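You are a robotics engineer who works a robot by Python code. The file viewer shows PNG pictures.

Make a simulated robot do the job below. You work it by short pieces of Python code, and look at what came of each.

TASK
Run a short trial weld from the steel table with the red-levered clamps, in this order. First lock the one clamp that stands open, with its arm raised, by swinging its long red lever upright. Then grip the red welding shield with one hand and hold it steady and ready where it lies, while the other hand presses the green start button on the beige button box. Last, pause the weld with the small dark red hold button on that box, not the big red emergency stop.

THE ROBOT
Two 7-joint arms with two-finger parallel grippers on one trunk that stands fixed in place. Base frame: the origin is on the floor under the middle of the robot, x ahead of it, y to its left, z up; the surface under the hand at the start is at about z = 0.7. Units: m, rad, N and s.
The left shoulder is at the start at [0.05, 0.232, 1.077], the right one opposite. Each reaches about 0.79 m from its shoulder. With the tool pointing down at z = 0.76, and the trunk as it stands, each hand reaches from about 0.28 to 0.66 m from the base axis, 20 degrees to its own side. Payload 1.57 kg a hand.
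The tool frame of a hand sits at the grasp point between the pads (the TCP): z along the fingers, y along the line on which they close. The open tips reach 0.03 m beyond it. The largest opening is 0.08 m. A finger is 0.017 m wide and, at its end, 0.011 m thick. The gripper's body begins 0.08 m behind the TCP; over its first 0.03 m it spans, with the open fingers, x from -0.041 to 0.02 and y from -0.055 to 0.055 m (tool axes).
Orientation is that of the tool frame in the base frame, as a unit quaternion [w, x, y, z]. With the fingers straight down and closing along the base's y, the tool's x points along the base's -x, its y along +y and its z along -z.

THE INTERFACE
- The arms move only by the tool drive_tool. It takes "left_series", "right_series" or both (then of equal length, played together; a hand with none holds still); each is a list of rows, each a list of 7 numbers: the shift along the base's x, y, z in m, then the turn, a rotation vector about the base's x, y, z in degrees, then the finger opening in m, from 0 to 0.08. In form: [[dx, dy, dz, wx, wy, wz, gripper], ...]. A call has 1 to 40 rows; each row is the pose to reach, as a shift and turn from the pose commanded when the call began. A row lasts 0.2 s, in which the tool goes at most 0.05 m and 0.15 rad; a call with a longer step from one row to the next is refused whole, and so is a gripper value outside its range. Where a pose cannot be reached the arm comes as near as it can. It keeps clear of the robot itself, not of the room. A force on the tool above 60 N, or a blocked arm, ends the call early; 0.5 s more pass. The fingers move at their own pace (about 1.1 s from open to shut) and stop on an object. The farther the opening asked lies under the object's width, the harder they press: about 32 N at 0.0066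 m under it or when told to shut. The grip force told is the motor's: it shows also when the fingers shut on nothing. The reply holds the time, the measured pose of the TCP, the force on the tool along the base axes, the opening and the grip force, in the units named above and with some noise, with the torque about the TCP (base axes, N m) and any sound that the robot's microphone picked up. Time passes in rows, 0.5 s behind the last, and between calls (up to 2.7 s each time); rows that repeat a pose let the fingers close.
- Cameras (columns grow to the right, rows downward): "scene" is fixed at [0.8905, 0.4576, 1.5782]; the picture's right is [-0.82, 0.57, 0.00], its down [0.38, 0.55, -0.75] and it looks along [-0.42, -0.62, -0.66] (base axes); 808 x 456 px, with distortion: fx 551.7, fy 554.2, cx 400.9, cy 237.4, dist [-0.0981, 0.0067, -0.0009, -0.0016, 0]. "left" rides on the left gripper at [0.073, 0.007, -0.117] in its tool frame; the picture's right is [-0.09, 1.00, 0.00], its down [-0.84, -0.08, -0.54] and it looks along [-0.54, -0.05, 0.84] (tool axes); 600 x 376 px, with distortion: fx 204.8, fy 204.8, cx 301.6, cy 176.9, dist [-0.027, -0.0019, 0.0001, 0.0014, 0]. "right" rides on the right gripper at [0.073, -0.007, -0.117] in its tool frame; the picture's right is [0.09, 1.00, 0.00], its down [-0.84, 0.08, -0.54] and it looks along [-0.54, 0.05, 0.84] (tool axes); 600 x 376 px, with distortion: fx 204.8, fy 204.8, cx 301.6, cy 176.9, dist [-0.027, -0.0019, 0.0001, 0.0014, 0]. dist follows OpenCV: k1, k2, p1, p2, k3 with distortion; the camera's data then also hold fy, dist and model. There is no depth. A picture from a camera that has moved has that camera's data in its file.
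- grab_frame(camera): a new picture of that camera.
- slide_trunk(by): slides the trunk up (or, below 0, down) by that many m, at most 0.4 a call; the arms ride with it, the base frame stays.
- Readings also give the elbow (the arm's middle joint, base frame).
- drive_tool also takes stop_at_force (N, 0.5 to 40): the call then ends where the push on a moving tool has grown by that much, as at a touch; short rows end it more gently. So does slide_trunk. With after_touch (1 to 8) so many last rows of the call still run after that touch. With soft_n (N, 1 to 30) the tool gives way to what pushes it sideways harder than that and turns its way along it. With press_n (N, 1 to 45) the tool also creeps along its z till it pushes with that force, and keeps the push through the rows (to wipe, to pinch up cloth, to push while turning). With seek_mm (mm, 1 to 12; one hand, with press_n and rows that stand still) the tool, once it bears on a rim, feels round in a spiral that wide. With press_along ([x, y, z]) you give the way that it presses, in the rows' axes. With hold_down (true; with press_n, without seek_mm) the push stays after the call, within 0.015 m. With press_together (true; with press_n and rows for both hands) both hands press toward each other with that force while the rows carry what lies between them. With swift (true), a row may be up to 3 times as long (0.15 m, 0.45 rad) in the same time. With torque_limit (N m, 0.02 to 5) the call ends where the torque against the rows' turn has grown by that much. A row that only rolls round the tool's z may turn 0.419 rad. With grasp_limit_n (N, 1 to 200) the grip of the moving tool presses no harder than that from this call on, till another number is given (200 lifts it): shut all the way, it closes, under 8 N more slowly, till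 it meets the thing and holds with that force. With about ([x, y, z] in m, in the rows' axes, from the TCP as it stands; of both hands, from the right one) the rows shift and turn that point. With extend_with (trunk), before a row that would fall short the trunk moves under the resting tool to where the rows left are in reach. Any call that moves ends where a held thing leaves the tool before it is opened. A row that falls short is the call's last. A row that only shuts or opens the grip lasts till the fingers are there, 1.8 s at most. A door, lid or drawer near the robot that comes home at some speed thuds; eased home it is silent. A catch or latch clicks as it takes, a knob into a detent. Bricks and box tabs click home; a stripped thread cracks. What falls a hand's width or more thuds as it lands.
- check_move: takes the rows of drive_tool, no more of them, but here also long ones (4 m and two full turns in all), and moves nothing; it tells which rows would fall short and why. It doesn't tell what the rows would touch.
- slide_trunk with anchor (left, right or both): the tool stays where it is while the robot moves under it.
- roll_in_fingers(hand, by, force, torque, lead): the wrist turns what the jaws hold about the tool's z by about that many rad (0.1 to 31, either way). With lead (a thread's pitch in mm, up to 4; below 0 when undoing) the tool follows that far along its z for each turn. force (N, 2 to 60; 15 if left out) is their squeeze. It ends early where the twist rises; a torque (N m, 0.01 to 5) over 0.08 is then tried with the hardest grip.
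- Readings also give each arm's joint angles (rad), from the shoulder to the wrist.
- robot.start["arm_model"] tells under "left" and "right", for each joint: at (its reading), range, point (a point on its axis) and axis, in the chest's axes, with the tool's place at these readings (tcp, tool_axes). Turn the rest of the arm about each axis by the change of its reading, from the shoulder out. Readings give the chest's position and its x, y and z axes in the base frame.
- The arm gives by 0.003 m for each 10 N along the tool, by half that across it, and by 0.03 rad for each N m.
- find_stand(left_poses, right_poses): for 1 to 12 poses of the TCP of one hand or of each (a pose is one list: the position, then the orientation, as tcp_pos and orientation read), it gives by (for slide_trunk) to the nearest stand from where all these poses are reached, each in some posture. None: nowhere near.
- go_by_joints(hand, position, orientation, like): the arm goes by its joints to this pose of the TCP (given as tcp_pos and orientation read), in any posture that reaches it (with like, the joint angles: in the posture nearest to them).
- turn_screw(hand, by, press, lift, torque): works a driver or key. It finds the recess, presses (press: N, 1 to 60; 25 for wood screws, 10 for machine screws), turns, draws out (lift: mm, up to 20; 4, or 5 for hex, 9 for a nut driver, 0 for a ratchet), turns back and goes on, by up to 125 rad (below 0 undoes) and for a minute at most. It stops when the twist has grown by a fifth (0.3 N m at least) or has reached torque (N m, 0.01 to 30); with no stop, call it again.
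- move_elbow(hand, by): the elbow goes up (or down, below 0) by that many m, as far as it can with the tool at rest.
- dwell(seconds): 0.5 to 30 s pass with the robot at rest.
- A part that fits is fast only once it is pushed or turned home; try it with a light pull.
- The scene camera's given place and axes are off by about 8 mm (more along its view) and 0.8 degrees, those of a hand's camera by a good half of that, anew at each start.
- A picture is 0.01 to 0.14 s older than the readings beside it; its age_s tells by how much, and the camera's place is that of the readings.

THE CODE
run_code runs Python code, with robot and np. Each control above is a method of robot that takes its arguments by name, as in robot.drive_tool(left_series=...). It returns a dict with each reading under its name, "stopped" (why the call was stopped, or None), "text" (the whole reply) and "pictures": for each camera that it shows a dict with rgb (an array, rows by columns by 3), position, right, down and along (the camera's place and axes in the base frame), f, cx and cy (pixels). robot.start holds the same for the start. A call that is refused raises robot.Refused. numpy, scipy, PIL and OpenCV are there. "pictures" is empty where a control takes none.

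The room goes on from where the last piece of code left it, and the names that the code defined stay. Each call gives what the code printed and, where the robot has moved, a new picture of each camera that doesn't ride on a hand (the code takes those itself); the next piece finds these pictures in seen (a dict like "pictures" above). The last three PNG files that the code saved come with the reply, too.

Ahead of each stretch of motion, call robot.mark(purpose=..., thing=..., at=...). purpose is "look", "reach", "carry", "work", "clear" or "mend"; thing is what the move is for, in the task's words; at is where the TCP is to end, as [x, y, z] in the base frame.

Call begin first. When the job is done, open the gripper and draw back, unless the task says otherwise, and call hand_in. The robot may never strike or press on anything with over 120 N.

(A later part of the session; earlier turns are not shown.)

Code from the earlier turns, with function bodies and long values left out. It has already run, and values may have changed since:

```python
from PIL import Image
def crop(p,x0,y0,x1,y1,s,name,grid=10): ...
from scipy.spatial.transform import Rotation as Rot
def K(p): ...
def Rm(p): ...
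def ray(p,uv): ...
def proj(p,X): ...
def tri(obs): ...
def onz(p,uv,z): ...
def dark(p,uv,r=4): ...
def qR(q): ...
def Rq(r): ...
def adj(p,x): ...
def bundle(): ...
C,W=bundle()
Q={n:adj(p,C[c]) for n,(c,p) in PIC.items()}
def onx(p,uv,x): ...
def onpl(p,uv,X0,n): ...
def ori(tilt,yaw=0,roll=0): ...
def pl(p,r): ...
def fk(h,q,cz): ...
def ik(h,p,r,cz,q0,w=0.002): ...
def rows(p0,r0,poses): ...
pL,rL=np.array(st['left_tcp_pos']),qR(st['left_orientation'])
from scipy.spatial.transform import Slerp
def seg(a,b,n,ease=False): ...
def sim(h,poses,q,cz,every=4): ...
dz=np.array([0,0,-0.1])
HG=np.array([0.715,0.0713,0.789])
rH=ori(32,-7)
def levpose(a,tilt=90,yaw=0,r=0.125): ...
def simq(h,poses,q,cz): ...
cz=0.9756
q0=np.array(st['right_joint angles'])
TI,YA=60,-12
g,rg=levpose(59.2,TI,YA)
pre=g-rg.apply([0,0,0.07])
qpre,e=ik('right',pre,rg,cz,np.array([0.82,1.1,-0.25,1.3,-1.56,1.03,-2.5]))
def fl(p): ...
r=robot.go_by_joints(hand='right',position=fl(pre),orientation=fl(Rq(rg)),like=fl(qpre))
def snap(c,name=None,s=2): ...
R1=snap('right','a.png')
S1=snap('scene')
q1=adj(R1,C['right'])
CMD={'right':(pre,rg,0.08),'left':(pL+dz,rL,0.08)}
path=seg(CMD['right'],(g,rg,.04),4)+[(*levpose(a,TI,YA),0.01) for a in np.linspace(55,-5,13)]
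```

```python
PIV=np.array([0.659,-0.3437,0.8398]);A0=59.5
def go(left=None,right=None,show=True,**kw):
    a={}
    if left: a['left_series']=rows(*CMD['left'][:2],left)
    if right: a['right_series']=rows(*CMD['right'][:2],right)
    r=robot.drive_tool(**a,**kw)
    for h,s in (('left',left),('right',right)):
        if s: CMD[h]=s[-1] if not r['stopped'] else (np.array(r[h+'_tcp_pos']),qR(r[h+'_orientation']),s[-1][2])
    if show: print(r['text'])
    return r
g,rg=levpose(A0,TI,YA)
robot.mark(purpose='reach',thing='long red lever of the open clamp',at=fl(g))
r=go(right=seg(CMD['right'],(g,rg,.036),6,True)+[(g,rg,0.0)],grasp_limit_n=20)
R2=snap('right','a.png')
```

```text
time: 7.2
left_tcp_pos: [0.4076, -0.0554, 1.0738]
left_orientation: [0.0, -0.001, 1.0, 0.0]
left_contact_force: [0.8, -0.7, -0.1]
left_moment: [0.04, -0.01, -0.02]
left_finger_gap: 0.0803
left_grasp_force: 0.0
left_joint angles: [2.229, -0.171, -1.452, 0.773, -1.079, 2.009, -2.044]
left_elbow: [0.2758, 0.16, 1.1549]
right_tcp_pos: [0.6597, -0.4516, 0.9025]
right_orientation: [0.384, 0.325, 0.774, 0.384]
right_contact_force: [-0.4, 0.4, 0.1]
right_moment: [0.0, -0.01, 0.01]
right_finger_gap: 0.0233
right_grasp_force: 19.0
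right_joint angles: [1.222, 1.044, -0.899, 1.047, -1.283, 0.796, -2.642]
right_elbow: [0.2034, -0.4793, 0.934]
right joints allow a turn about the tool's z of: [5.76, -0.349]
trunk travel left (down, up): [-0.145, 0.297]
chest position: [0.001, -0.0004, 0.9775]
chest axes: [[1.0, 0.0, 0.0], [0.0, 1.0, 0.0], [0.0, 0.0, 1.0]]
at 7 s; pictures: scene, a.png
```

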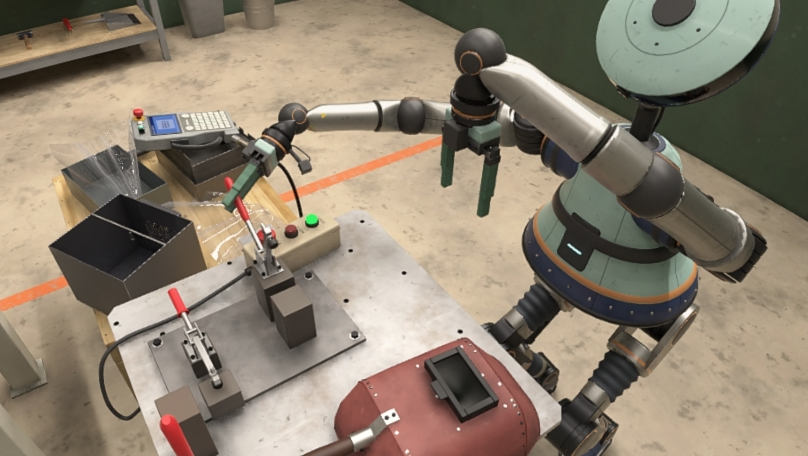

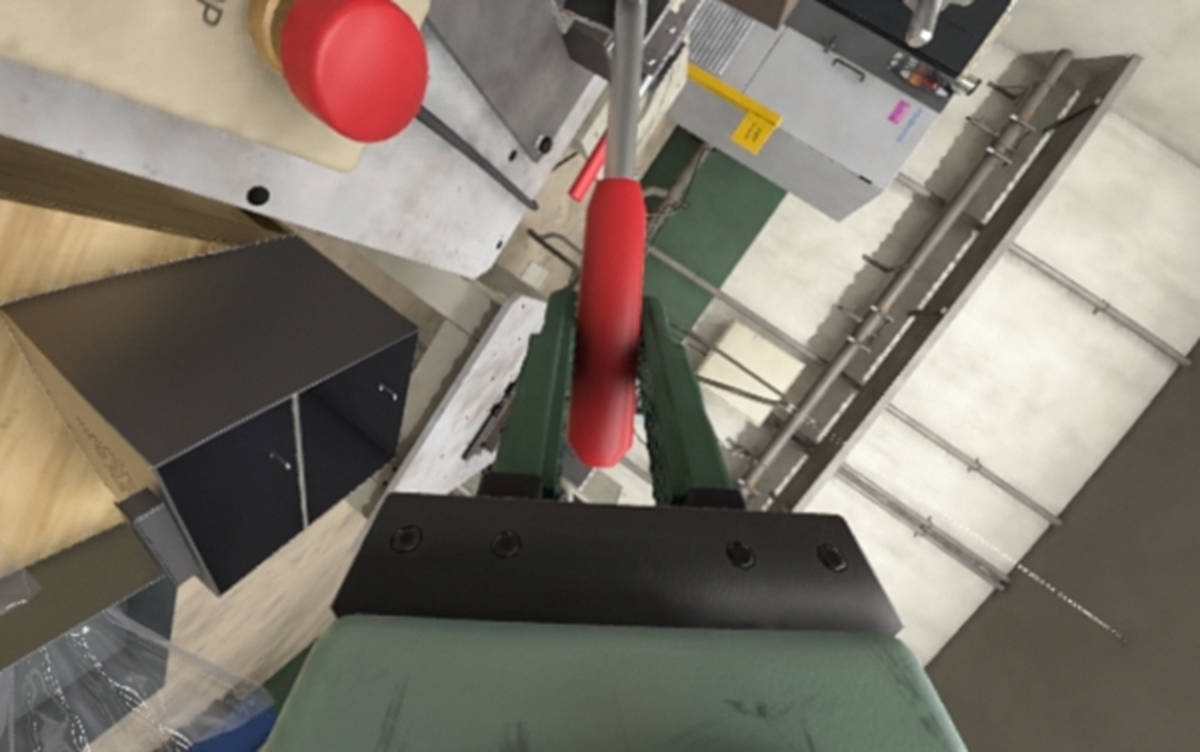

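```python
robot.mark(purpose='work',thing='long red lever of the open clamp',at=fl(levpose(0,TI,YA)[0]))
def brief(r,h):
    print('\n'.join(l for l in r['text'].split('\n') if not l.startswith(('chest','trunk','left' if h=='right' else 'right' if h=='left' else 'chest'))));print()
r=go(right=[(*levpose(a,TI,YA),0.0) for a in np.linspace(A0,18,11)[1:]],show=False);brief(r,'right')
if not r['stopped'] and np.linalg.norm(r['right_contact_force'])<15:
    r=go(right=[(*levpose(a,TI,YA),0.0) for a in np.linspace(18,0,10)[1:]],show=False,stop_at_force=30);brief(r,'right')
R2=snap('right','a.png');S1=snap('scene');crop(S1,200,100,380,330,5,'b.png',0);L1=snap('left','c.png')
```

```text
time: 9.6
right_tcp_pos: [0.6608, -0.3824, 0.9597]
right_orientation: [0.479, 0.169, 0.858, 0.08]
right_contact_force: [1.9, -2.2, 1.4]
right_moment: [-0.12, 0.08, -0.18]
right_finger_gap: 0.0233
right_grasp_force: 18.9
right_joint angles: [1.51, 0.986, -1.159, 1.424, -2.107, 1.0, -2.285]
right_elbow: [0.2287, -0.4671, 0.9741]
right joints allow a turn about the tool's z of: [5.934, -0.698]

time: 12.0
right_tcp_pos: [0.6602, -0.3422, 0.9657]
right_orientation: [0.498, 0.092, 0.861, -0.051]
right_contact_force: [2.2, 0.1, 2.6]
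right_moment: [0.14, -0.01, 0.01]
right_finger_gap: 0.0233
right_grasp_force: 18.9
right_joint angles: [1.59, 0.892, -1.288, 1.52, -2.354, 1.15, -2.246]
right_elbow: [0.2487, -0.4488, 0.9863]
right joints allow a turn about the tool's z of: [5.76, -0.873]
heard: click
at 12 s; pictures: scene, a.png, b.png, c.png
```

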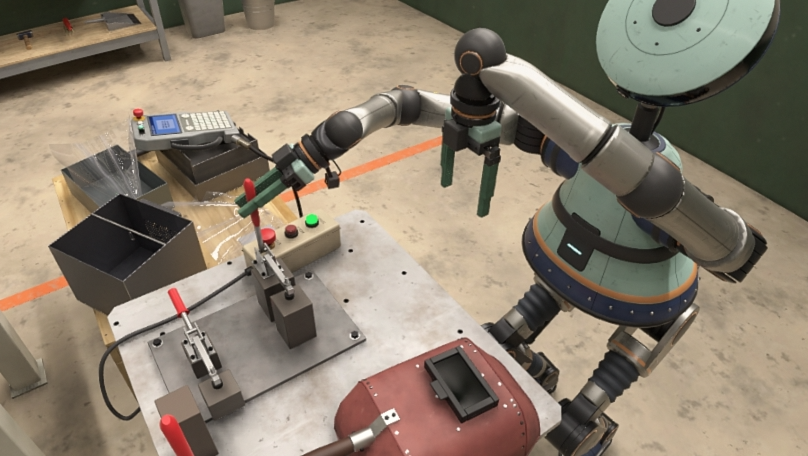

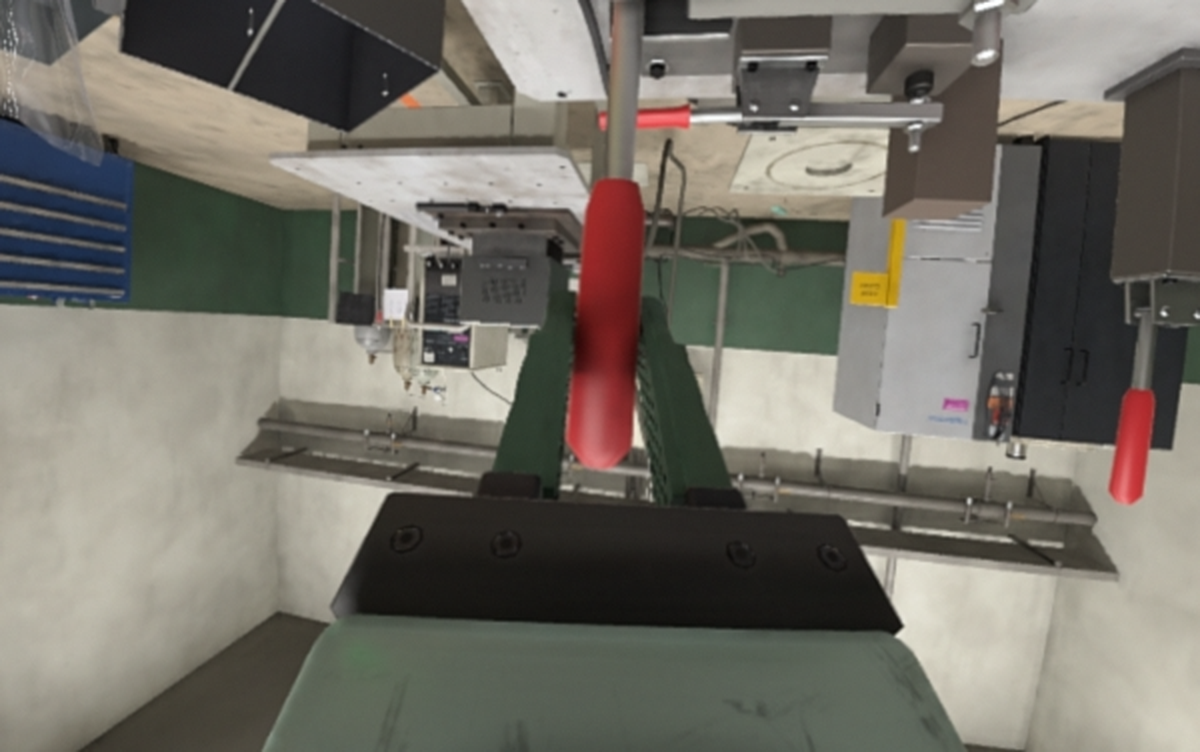

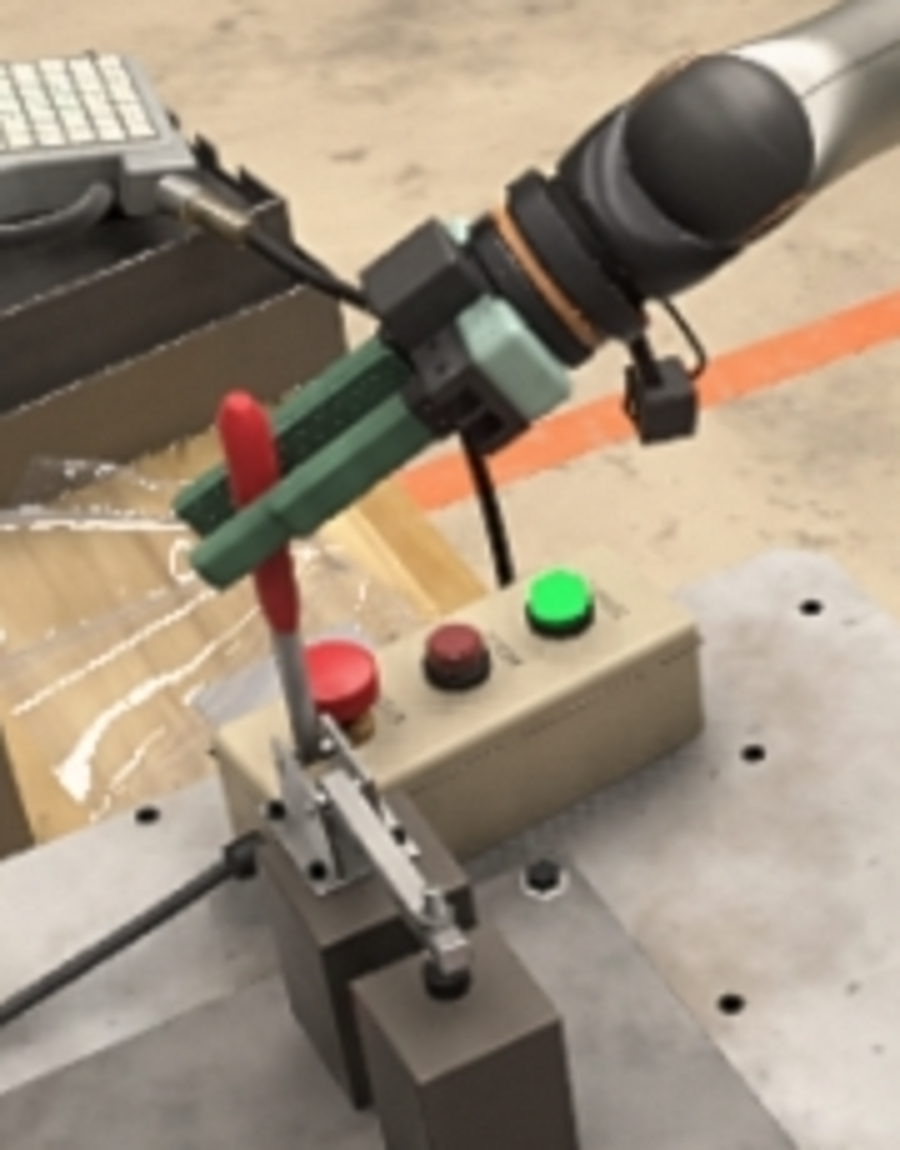

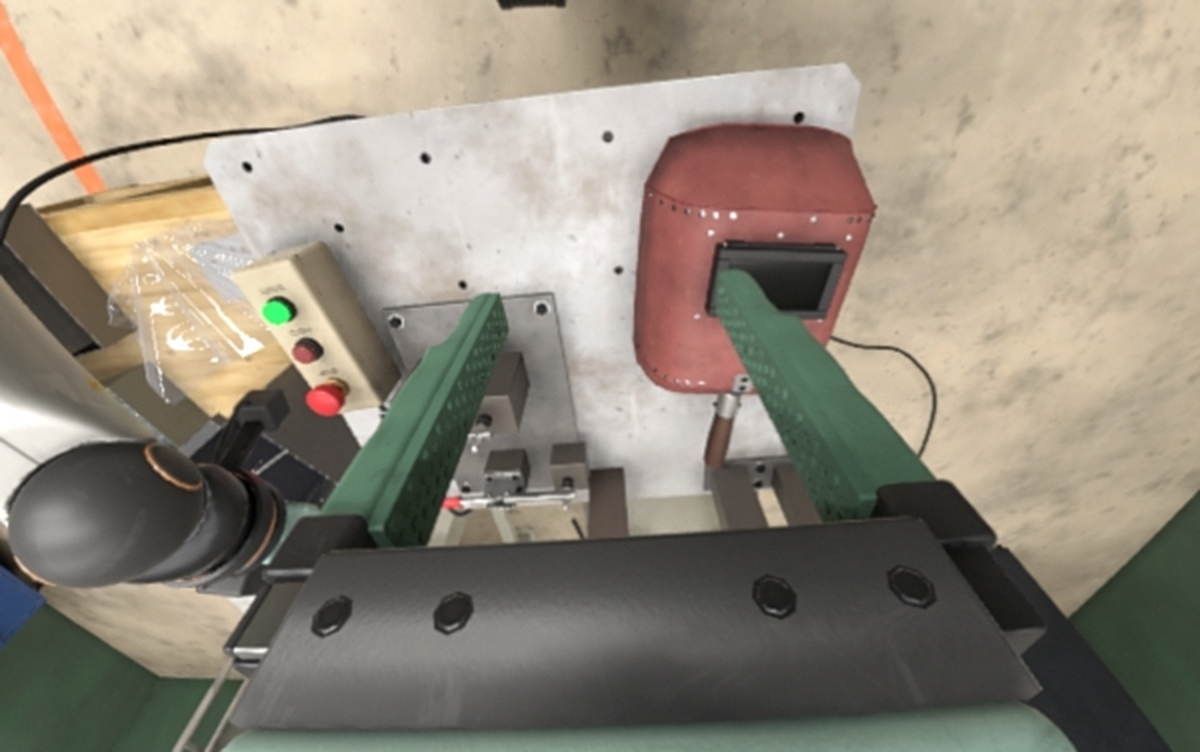

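```python
from scipy.interpolate import CubicSpline
def bez(Ps,t):
    Ps=[np.array(p,float) for p in Ps]
    while len(Ps)>1: Ps=[a*(1-t)+b*t for a,b in zip(Ps[:-1],Ps[1:])]
    return Ps[0]
def sm(t): t=np.clip(t,0,1);return 3*t*t-2*t**3
g0,r0=levpose(0,TI,YA);rB=ori(4,-12)
def btn(name,h): return W[name]+[0,0,h]-rB.apply([0,0,0.03])
N=20;sl=Slerp([0,1],Rot.concatenate([r0,rB]))
pathR=[]
for i in range(1,N+1):
    t=i/N;t=0.5*t+0.5*sm(t)
    p=bez([g0,g0-r0.apply([0,0,0.12]),btn('green',0.14),btn('green',0.025)],t)
    u=np.clip((t-0.12)/0.8,0,1)
    pathR.append((p,sl(u),0.05*(1-np.clip((t-0.35)/0.5,0,1))))
preH=HG+[-0.025,0.003,0.075]
pathL=seg(CMD['left'],(preH,rH,.06),N,True)
print(robot.check_move(left_series=rows(*CMD['left'][:2],pathL),right_series=rows(*CMD['right'][:2],pathR))['text'])
qq=sim('right',pathR+[(btn('hold',0),rB,0)],r['right_joint angles'],cz,3)
for p,rr,gg in pathR[:10]: print(p+rr.apply([0,0,0.03]),gg)
ql=adj(L1,C['left'])
crop(L1,330,170,400,250,12,'a.png',5)
print(proj(ql,[W['s2'],[0.703,0.0728,0.777],[0.80,0.061,0.777]]))
```

```text
every row is in reach
2 [ 0.629 -0.341  0.98 ] [ 1.62  0.96 -1.27  1.66 -2.33  1.23 -2.22] 0.0 [ 0.23 -0.46  0.99]
5 [ 0.59  -0.35   0.987] [ 1.69  1.   -1.24  1.68 -2.13  1.41 -2.31] 0.0 [ 0.22 -0.47  1.  ]
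8 [ 0.554 -0.372  0.976] [ 1.72  1.04 -1.21  1.62 -1.93  1.57 -2.43] 0.0 [ 0.21 -0.48  1.01]
11 [ 0.527 -0.4    0.946] [ 1.71  1.06 -1.22  1.51 -1.79  1.7  -2.54] 0.0 [ 0.21 -0.48  1.01]
14 [ 0.511 -0.423  0.904] [ 1.67  1.05 -1.26  1.37 -1.72  1.78 -2.64] 0.0 [ 0.21 -0.48  1.  ]
17 [ 0.506 -0.434  0.861] [ 1.61  1.02 -1.29  1.25 -1.68  1.81 -2.71] 0.0 [ 0.22 -0.47  0.99]
20 [ 0.559 -0.429  0.817] [ 1.56  0.83 -1.34  0.95 -1.73  1.68 -2.83] 0.0 [ 0.26 -0.44  0.98]
[ 0.6758 -0.3476  0.9546] 0.05
[ 0.6655 -0.3465  0.9597] 0.05
[ 0.6539 -0.3465  0.9645] 0.05
[ 0.6409 -0.3476  0.9675] 0.05
[ 0.627  -0.3501  0.9684] 0.05
[ 0.6128 -0.3544  0.9676] 0.05
[ 0.5987 -0.3602  0.9647] 0.05
[ 0.585  -0.3674  0.9597] 0.0474
[ 0.5721 -0.3756  0.9524] 0.041237499999999996
[ 0.56   -0.3846  0.943 ] 0.034999999999999996
[[370.4204 194.6168]
 [362.2523 205.4535]
 [355.7663 231.4507]]
at 12 s; pictures: scene, a.png
```

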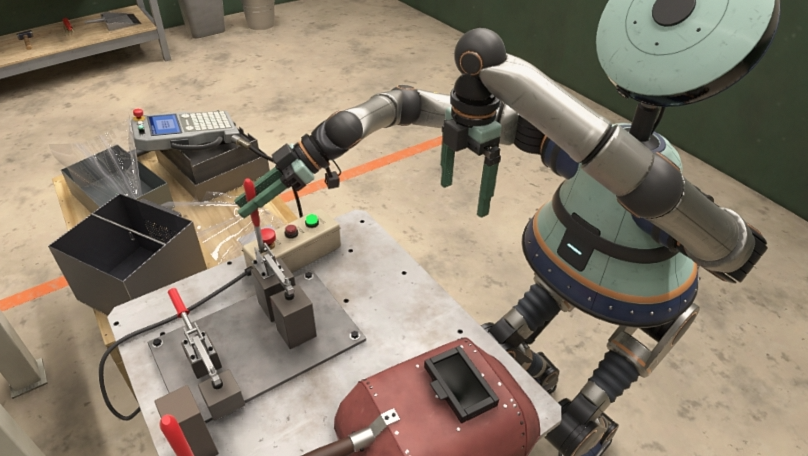

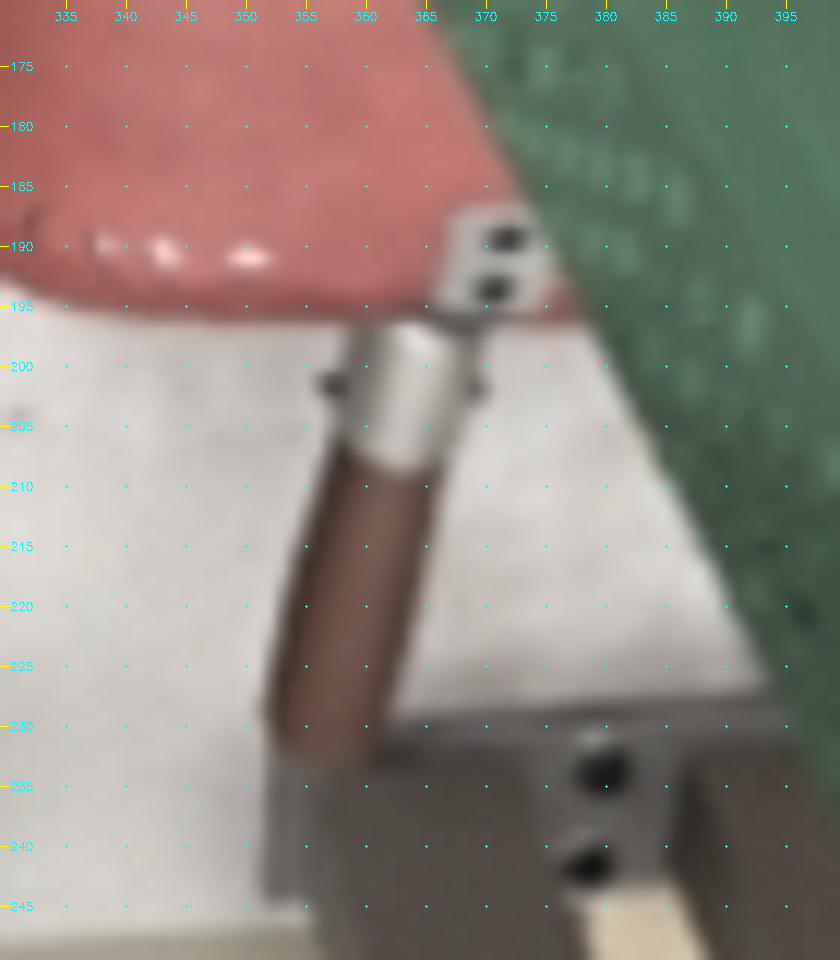

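```python
robot.mark(purpose='clear',thing='long red lever of the clamp',at=fl(g0))
r=go(right=[(g0,r0,0.05)],show=False);print(r['right_finger_gap'],r['stopped'])
if r['right_finger_gap']>0.04:
    robot.mark(purpose='reach',thing='red welding shield (left hand) and green start button (right hand)',at=fl(HG))
    r=go(left=pathL,right=pathR)
L2=snap('left','a.png');R2=snap('right','b.png');S2=snap('scene');crop(S2,200,130,560,456,3,'c.png',0)
```

```text
0.0506 None
time: 17.4
left_tcp_pos: [0.6899, 0.0751, 0.8606]
left_orientation: [0.275, 0.061, 0.959, -0.019]
left_contact_force: [-0.2, -0.4, -0.2]
left_moment: [-0.01, 0.03, -0.01]
left_finger_gap: 0.0589
left_grasp_force: 0.1
left_joint angles: [1.775, 0.11, -1.801, 0.773, -1.578, 1.094, -2.555]
left_elbow: [0.3389, 0.2437, 1.0322]
right_tcp_pos: [0.504, -0.4354, 0.839]
right_orientation: [0.036, 0.103, 0.994, -0.004]
right_contact_force: [0.5, 0.3, 0.3]
right_moment: [-0.03, -0.03, -0.02]
right_finger_gap: 0.0
right_grasp_force: 15.5
right_joint angles: [1.55, 1.04, -1.288, 1.286, -1.689, 1.756, -2.709]
right_elbow: [0.2145, -0.477, 0.9799]
left joints allow a turn about the tool's z of: [0.349, -5.585]
right joints allow a turn about the tool's z of: [5.76, -0.175]
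trunk travel left (down, up): [-0.145, 0.297]
chest position: [0.001, -0.0004, 0.9777]
chest axes: [[1.0, 0.0, 0.0], [0.0, 1.0, 0.0], [0.0, 0.0, 1.0]]
at 17 s; pictures: scene, a.png, b.png, c.png
```

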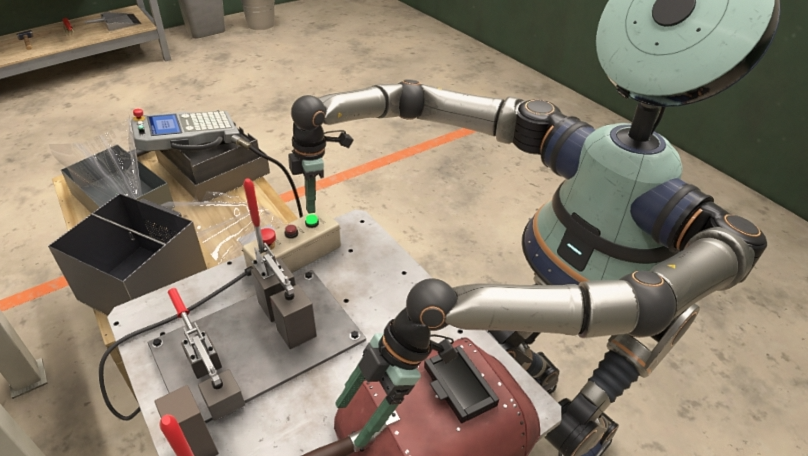

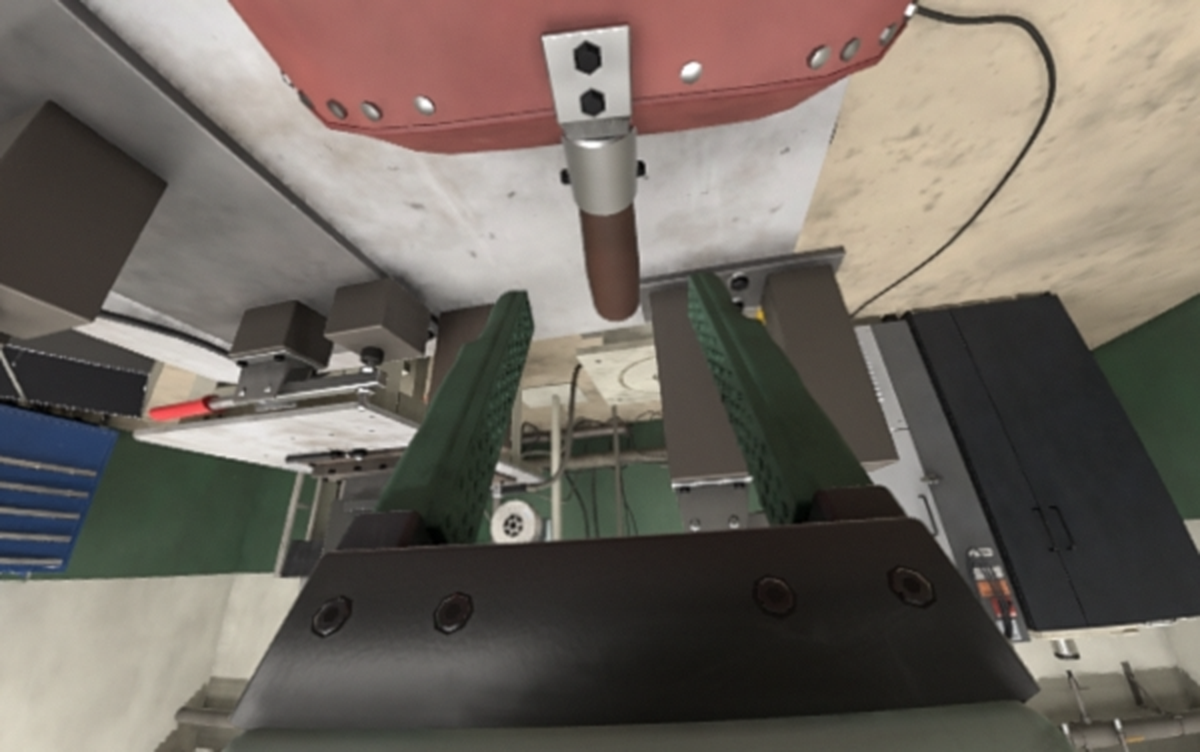

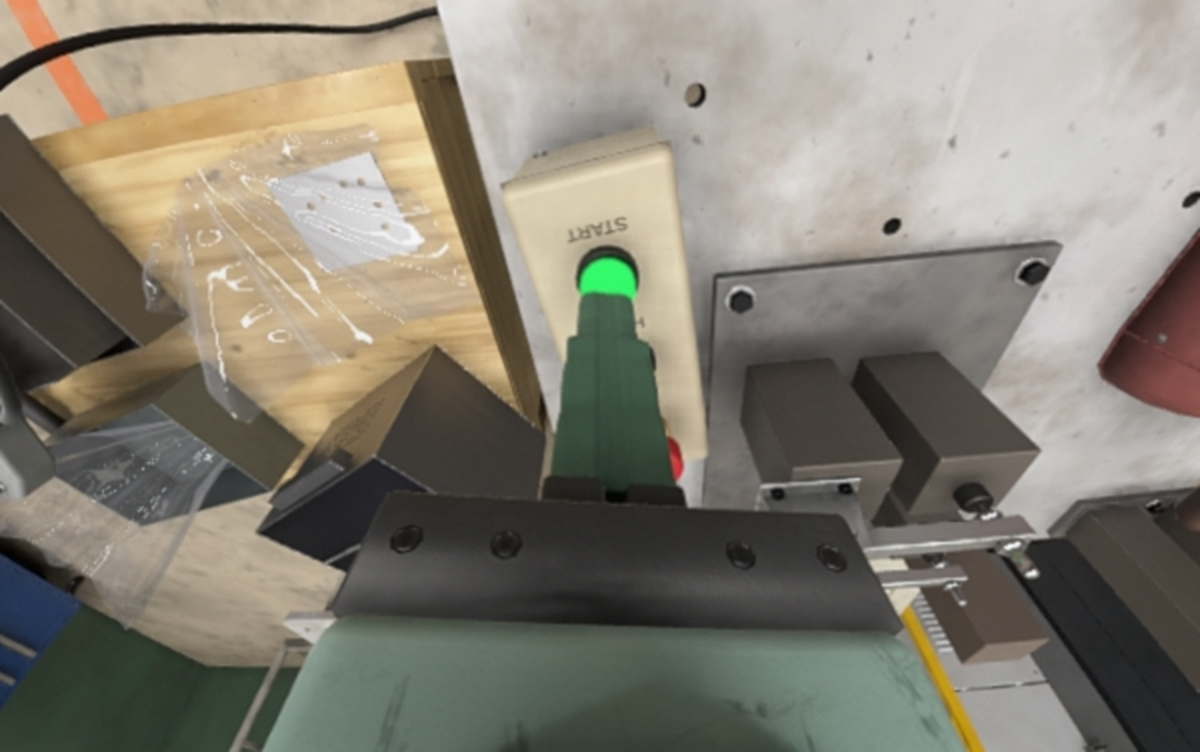

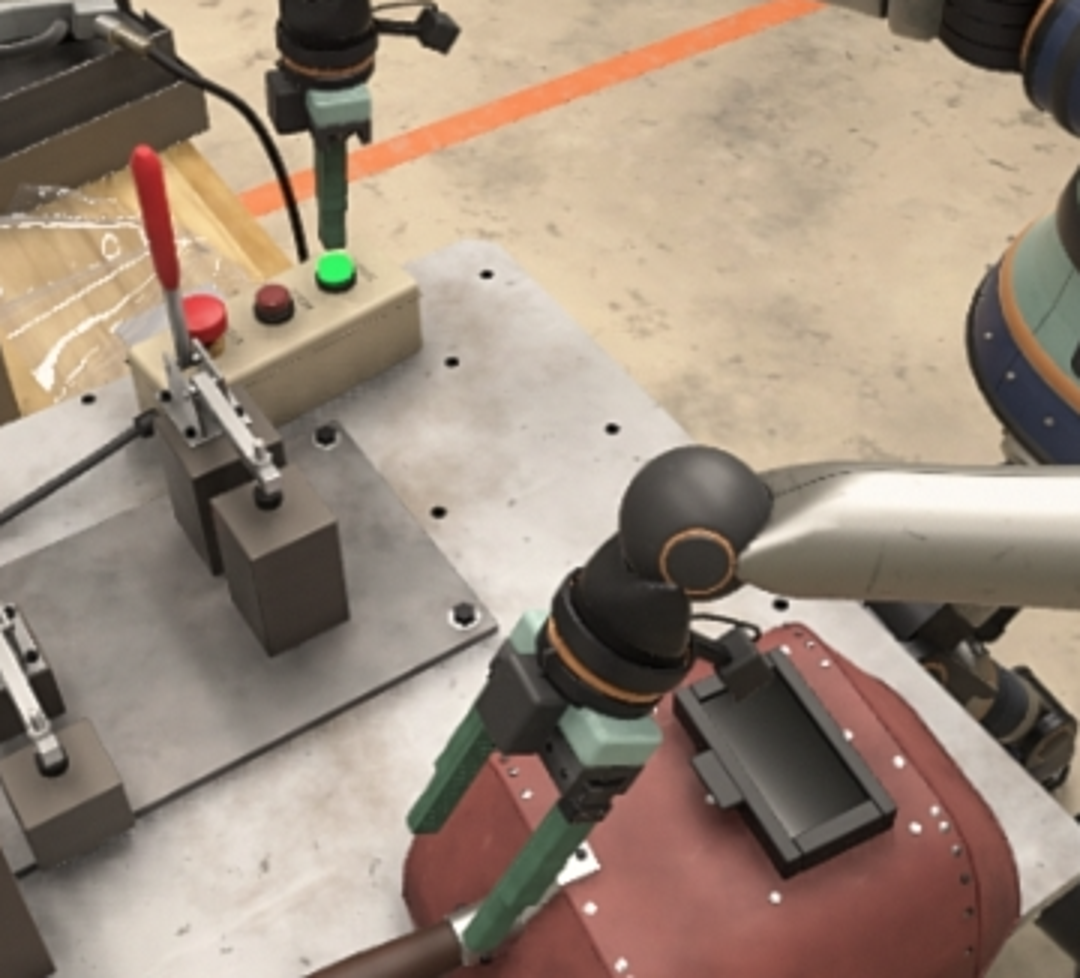

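```python
l2=adj(L2,C['left']);r2=adj(R2,C['right'])
print(proj(l2,[W['s1'],W['s2'],[0.703,0.0728,0.777],[0.80,0.061,0.777]]))
print('boltL',tri([(l2,(282.3,88.3)),(ql,(356.8,201.5)),(Q['right'],(418,222))]))
print('boltR',tri([(l2,(321,84)),(ql,(369.5,202)),(Q['scene'],(361,450))]))
print('green',proj(r2,W['green']),proj(r2,W['b1']),proj(r2,W['h2']))
print('lever',onx(Q['scene'],(248.7,182.3),0.659))
crop(L2,260,0,350,170,6,'a.png');crop(R2,270,100,340,180,10,'b.png');crop(S2,225,165,335,310,7,'c.png')
for x,z in ((0.715,0.789),(0.72,0.789),(0.725,0.789)):
    print(x,robot.check_move(left_series=rows(*CMD['left'][:2],seg(CMD['left'],([x,0.071,z],rH,0.05),5)))['text'])
```

```text
[[288.9571  23.6085]
 [291.8029  48.2258]
 [299.6696  93.1805]
 [306.7372 152.5487]]
boltL (array([0.6922, 0.0594, 0.776 ]), [array([-1.1, -2.7]), array([0.4, 0.9]), array([-0.2, -0.1])])
boltR (array([0.6966, 0.0913, 0.7761]), [array([-1.3, -1.8]), array([0. , 0.8]), array([0.6, 0.5])])
green [303.6743 141.2074] [369.6565 149.6726] [347.0686  46.918 ]
lever [ 0.659  -0.336   1.0067]
0.715 every row is in reach
0.72 every row is in reach
0.725 every row is in reach
at 17 s; pictures: scene, a.png, b.png, c.png
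```

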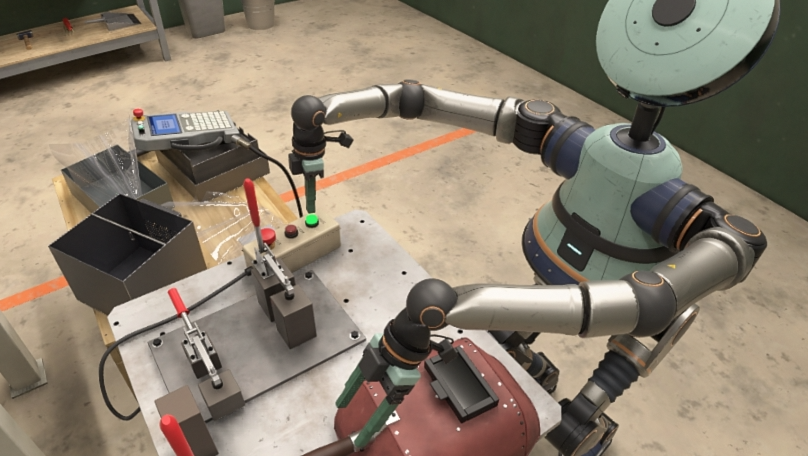

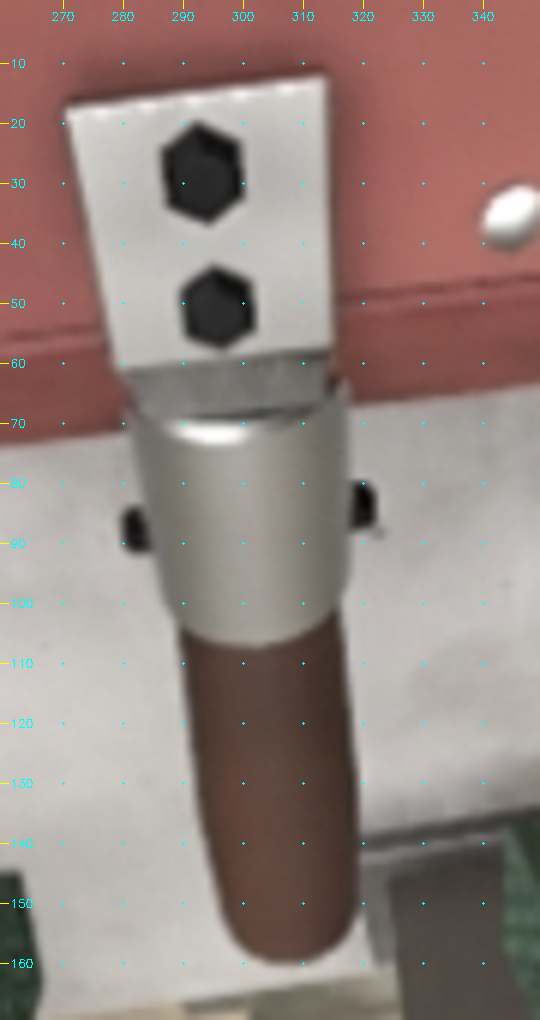

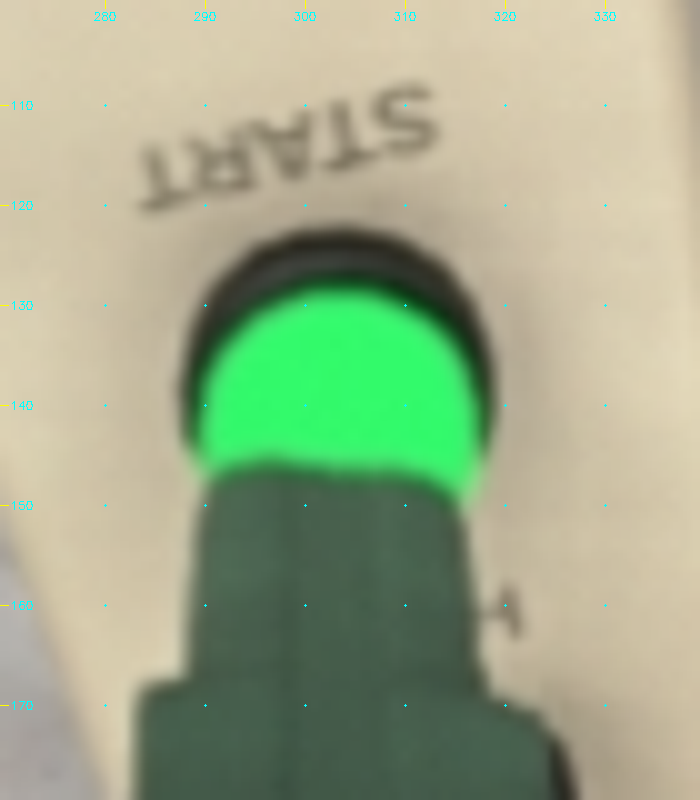

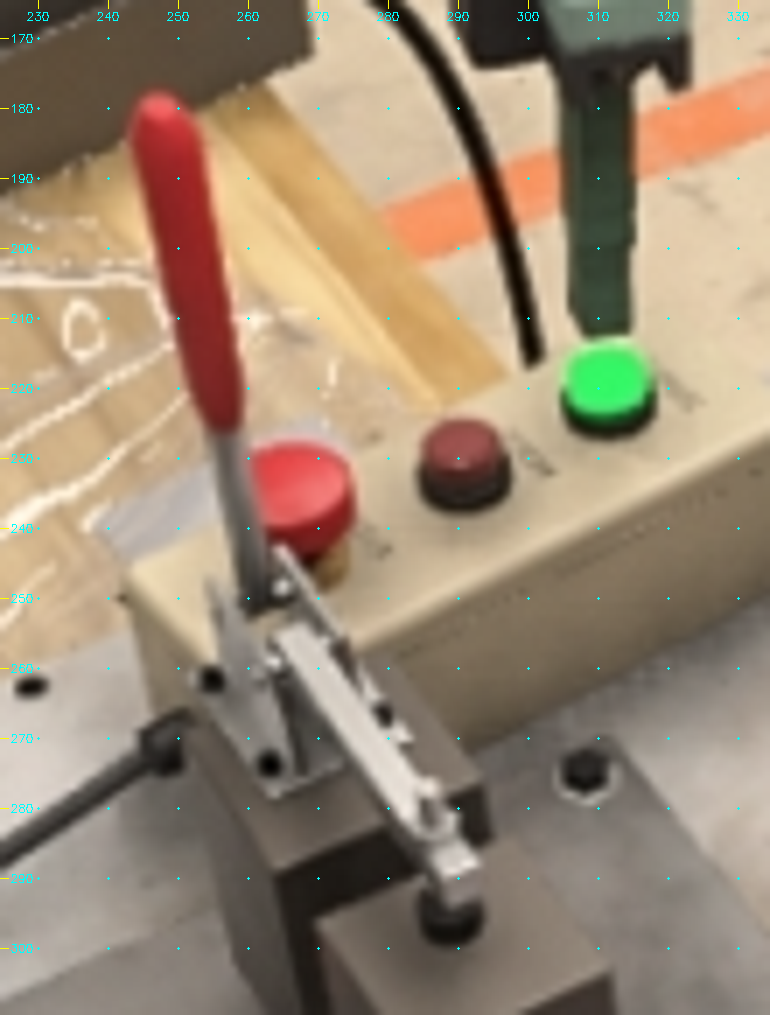

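```python
CMD['left']=(np.array(r['left_tcp_pos']),rH,0.06)
HG=np.array([0.718,0.0726,0.787])
robot.mark(purpose='reach',thing='red welding shield (its handle)',at=fl(HG))
r=go(left=seg(CMD['left'],(HG,rH,0.046),7,True),show=False);brief(r,'left')
if not r['stopped'] and np.linalg.norm(np.array(r['left_tcp_pos'])-HG)<0.004 and np.linalg.norm(r['left_contact_force'])<3:
    r=go(left=[(HG,rH,0.0)],grasp_limit_n=20,show=False);brief(r,'left')
L3=snap('left','a.png');S3=snap('scene');crop(S3,280,280,560,456,4,'c.png',0)
```

```text
time: 19.2
left_tcp_pos: [0.7173, 0.0723, 0.7882]
left_orientation: [0.275, 0.061, 0.959, -0.016]
left_contact_force: [0.6, 0.5, -0.2]
left_moment: [-0.02, -0.01, -0.02]
left_finger_gap: 0.0461
left_grasp_force: 0.2
left_joint angles: [1.599, -0.058, -1.792, 0.417, -1.571, 0.988, -2.733]
left_elbow: [0.3422, 0.1954, 0.9778]
left joints allow a turn about the tool's z of: [0.175, -5.76]

time: 20.1
left_tcp_pos: [0.7149, 0.071, 0.7896]
left_orientation: [0.277, 0.057, 0.959, -0.016]
left_contact_force: [-0.5, 0.9, 0.0]
left_mean force: [0.0, 0.29, -0.43]
left_moment: [0.0, 0.0, 0.06]
left_finger_gap: 0.0287
left_grasp_force: 15.0
left_joint angles: [1.602, -0.045, -1.798, 0.447, -1.58, 0.981, -2.704]
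left_elbow: [0.3434, 0.199, 0.9833]
left joints allow a turn about the tool's z of: [0.175, -5.76]
at 20 s; pictures: scene, a.png, c.png
```

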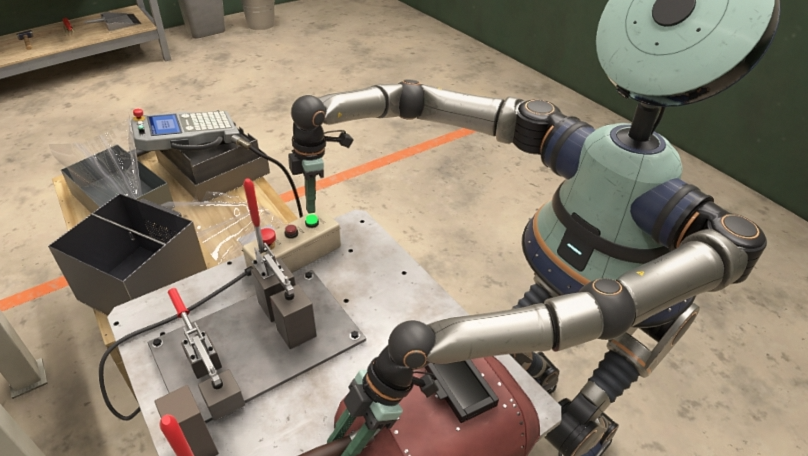

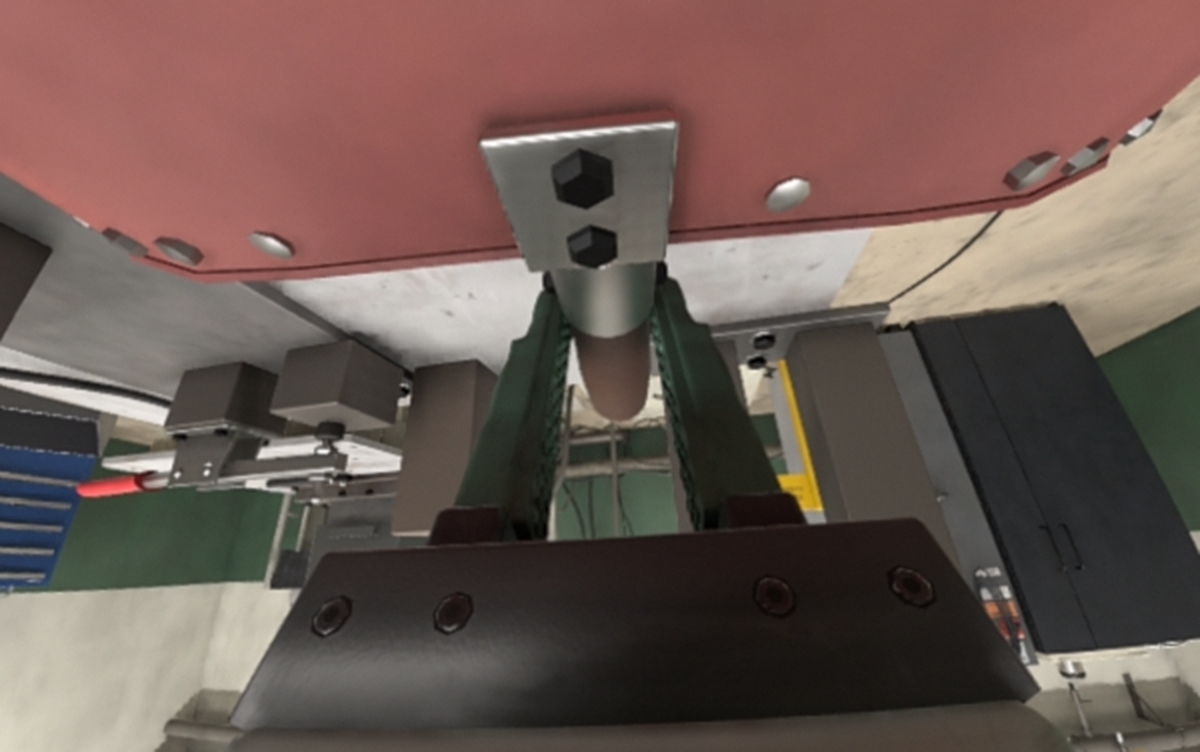

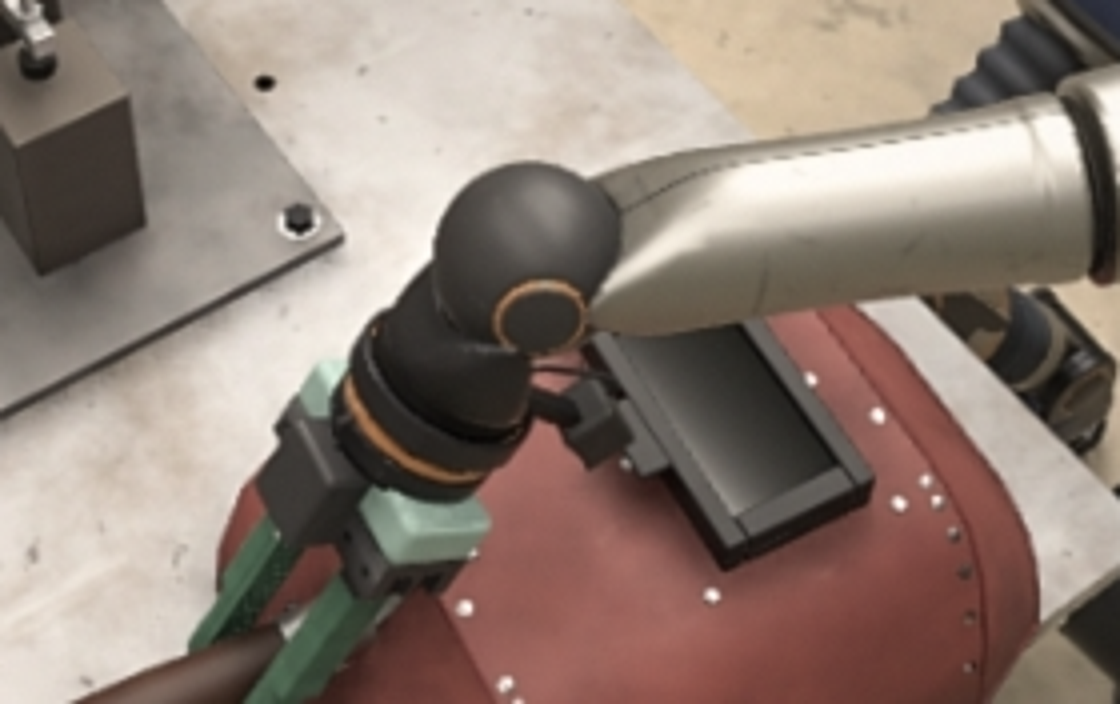

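```python
robot.mark(purpose='work',thing='green start button',at=fl(btn('green',-0.004)))
hs=[0.02,0.015,0.01,0.005]+list(np.arange(0.003,-0.0115,-0.0015))
path=[(btn('green',h),rB,0.0) for h in hs]+[(btn('green',hs[-1]+d),rB,0.0) for d in (0.012,0.03)]
r=go(right=path,stop_at_force=10,after_touch=2)
R3=snap('right','a.png');S3=snap('scene');crop(S3,225,165,355,310,6,'c.png',0)
```

```text
time: 23.3
left_tcp_pos: [0.7148, 0.0711, 0.7896]
left_orientation: [0.277, 0.058, 0.959, -0.018]
left_contact_force: [-1.7, 1.3, 0.8]
left_moment: [0.02, 0.01, 0.01]
left_finger_gap: 0.0283
left_grasp_force: 18.3
left_joint angles: [1.602, -0.045, -1.798, 0.447, -1.578, 0.983, -2.704]
left_elbow: [0.3434, 0.199, 0.9833]
right_tcp_pos: [0.5057, -0.4346, 0.8483]
right_orientation: [0.035, 0.104, 0.994, -0.003]
right_contact_force: [0.2, 0.0, -0.2]
right_moment: [-0.01, 0.0, -0.03]
right_finger_gap: 0.0
right_grasp_force: 15.7
right_joint angles: [1.564, 1.03, -1.278, 1.271, -1.691, 1.778, -2.716]
right_elbow: [0.2184, -0.4744, 0.9804]
right joints allow a turn about the tool's z of: [5.76, -0.175]
a touch in row 10; it went on from row 15
trunk travel left (down, up): [-0.146, 0.297]
chest position: [0.0009, -0.0003, 0.9776]
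chest axes: [[1.0, 0.0, 0.0001], [0.0, 1.0, -0.0001], [-0.0001, 0.0001, 1.0]]
heard: click
at 23 s; pictures: scene, a.png, c.png
```

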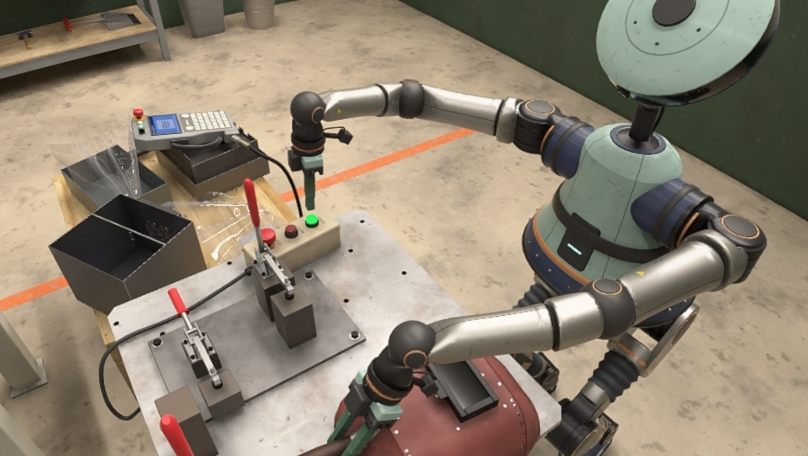

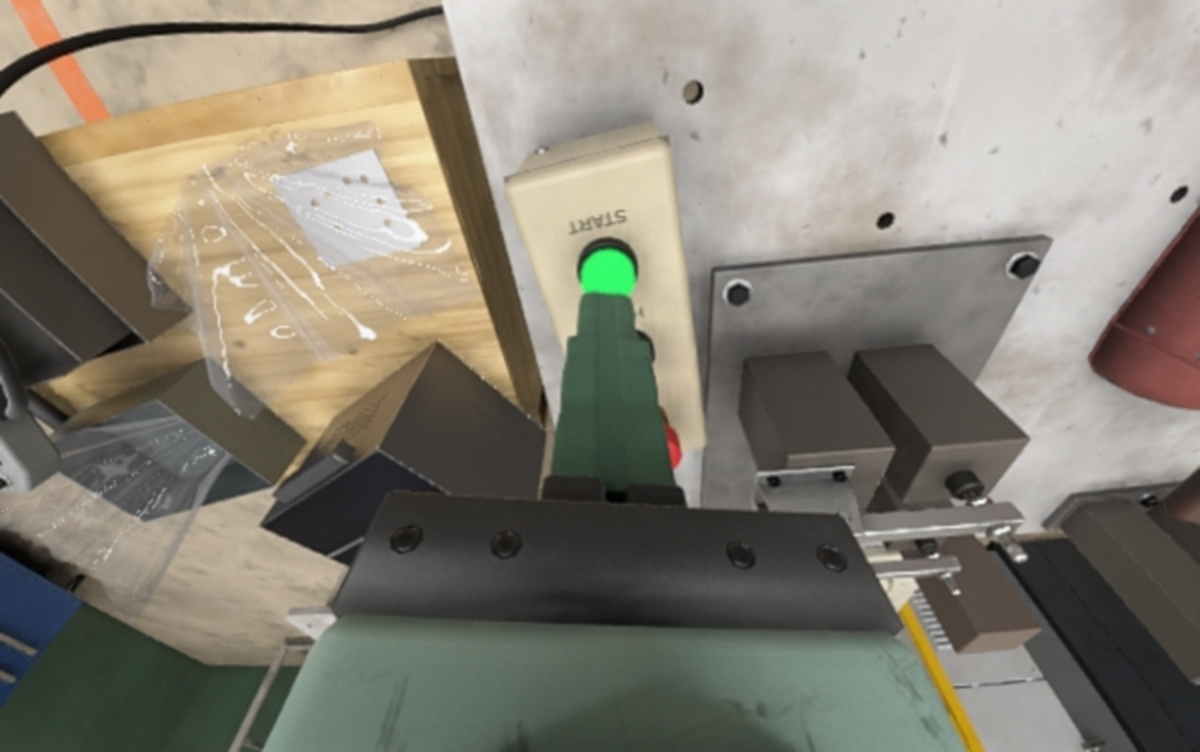

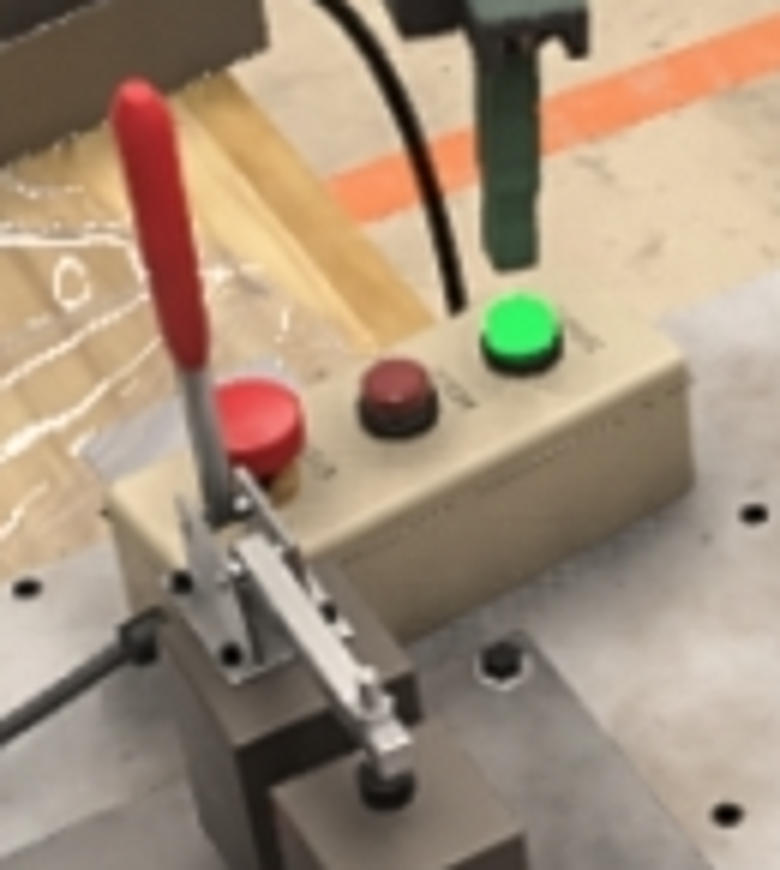

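```python
CMD['right']=(np.array(r['right_tcp_pos']),rB,0.0)
robot.mark(purpose='reach',thing='small dark red hold button',at=fl(btn('hold',0.012)))
p0=CMD['right'][0]
path=[(bez([p0,btn('hold',0.034),btn('hold',0.012)],0.5*t+0.5*sm(t)),rB,0.0) for t in np.linspace(0,1,7)[1:]]
r=go(right=path,show=False);brief(r,'both')
R3=snap('right');S3=snap('scene');crop(S3,225,165,355,310,6,'c.png',0);crop(R3,240,70,380,230,6,'a.png')
print(proj(adj(R3,C['right']),[W['hold'],W['green']]),btn('hold',0.012))
```

```text
time: 24.9
left_tcp_pos: [0.7148, 0.071, 0.7896]
left_orientation: [0.277, 0.058, 0.959, -0.018]
left_contact_force: [-0.5, 0.4, -0.6]
left_moment: [-0.02, 0.01, 0.0]
left_finger_gap: 0.0283
left_grasp_force: 18.7
left_joint angles: [1.602, -0.045, -1.798, 0.449, -1.58, 0.983, -2.704]
left_elbow: [0.3436, 0.1991, 0.9808]
right_tcp_pos: [0.5572, -0.4288, 0.8274]
right_orientation: [0.035, 0.104, 0.994, -0.003]
right_contact_force: [0.0, -0.2, -0.2]
right_moment: [0.01, -0.01, -0.03]
right_finger_gap: 0.0
right_grasp_force: 15.7
right_joint angles: [1.562, 0.827, -1.306, 0.953, -1.751, 1.709, -2.833]
right_elbow: [0.2622, -0.4324, 0.9827]
right joints allow a turn about the tool's z of: [5.934, -0.175]

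[[301.6735 149.0694]
 [285.5525  86.1468]] [ 0.5589 -0.4289  0.8286]
at 25 s; pictures: scene, c.png, a.png
```

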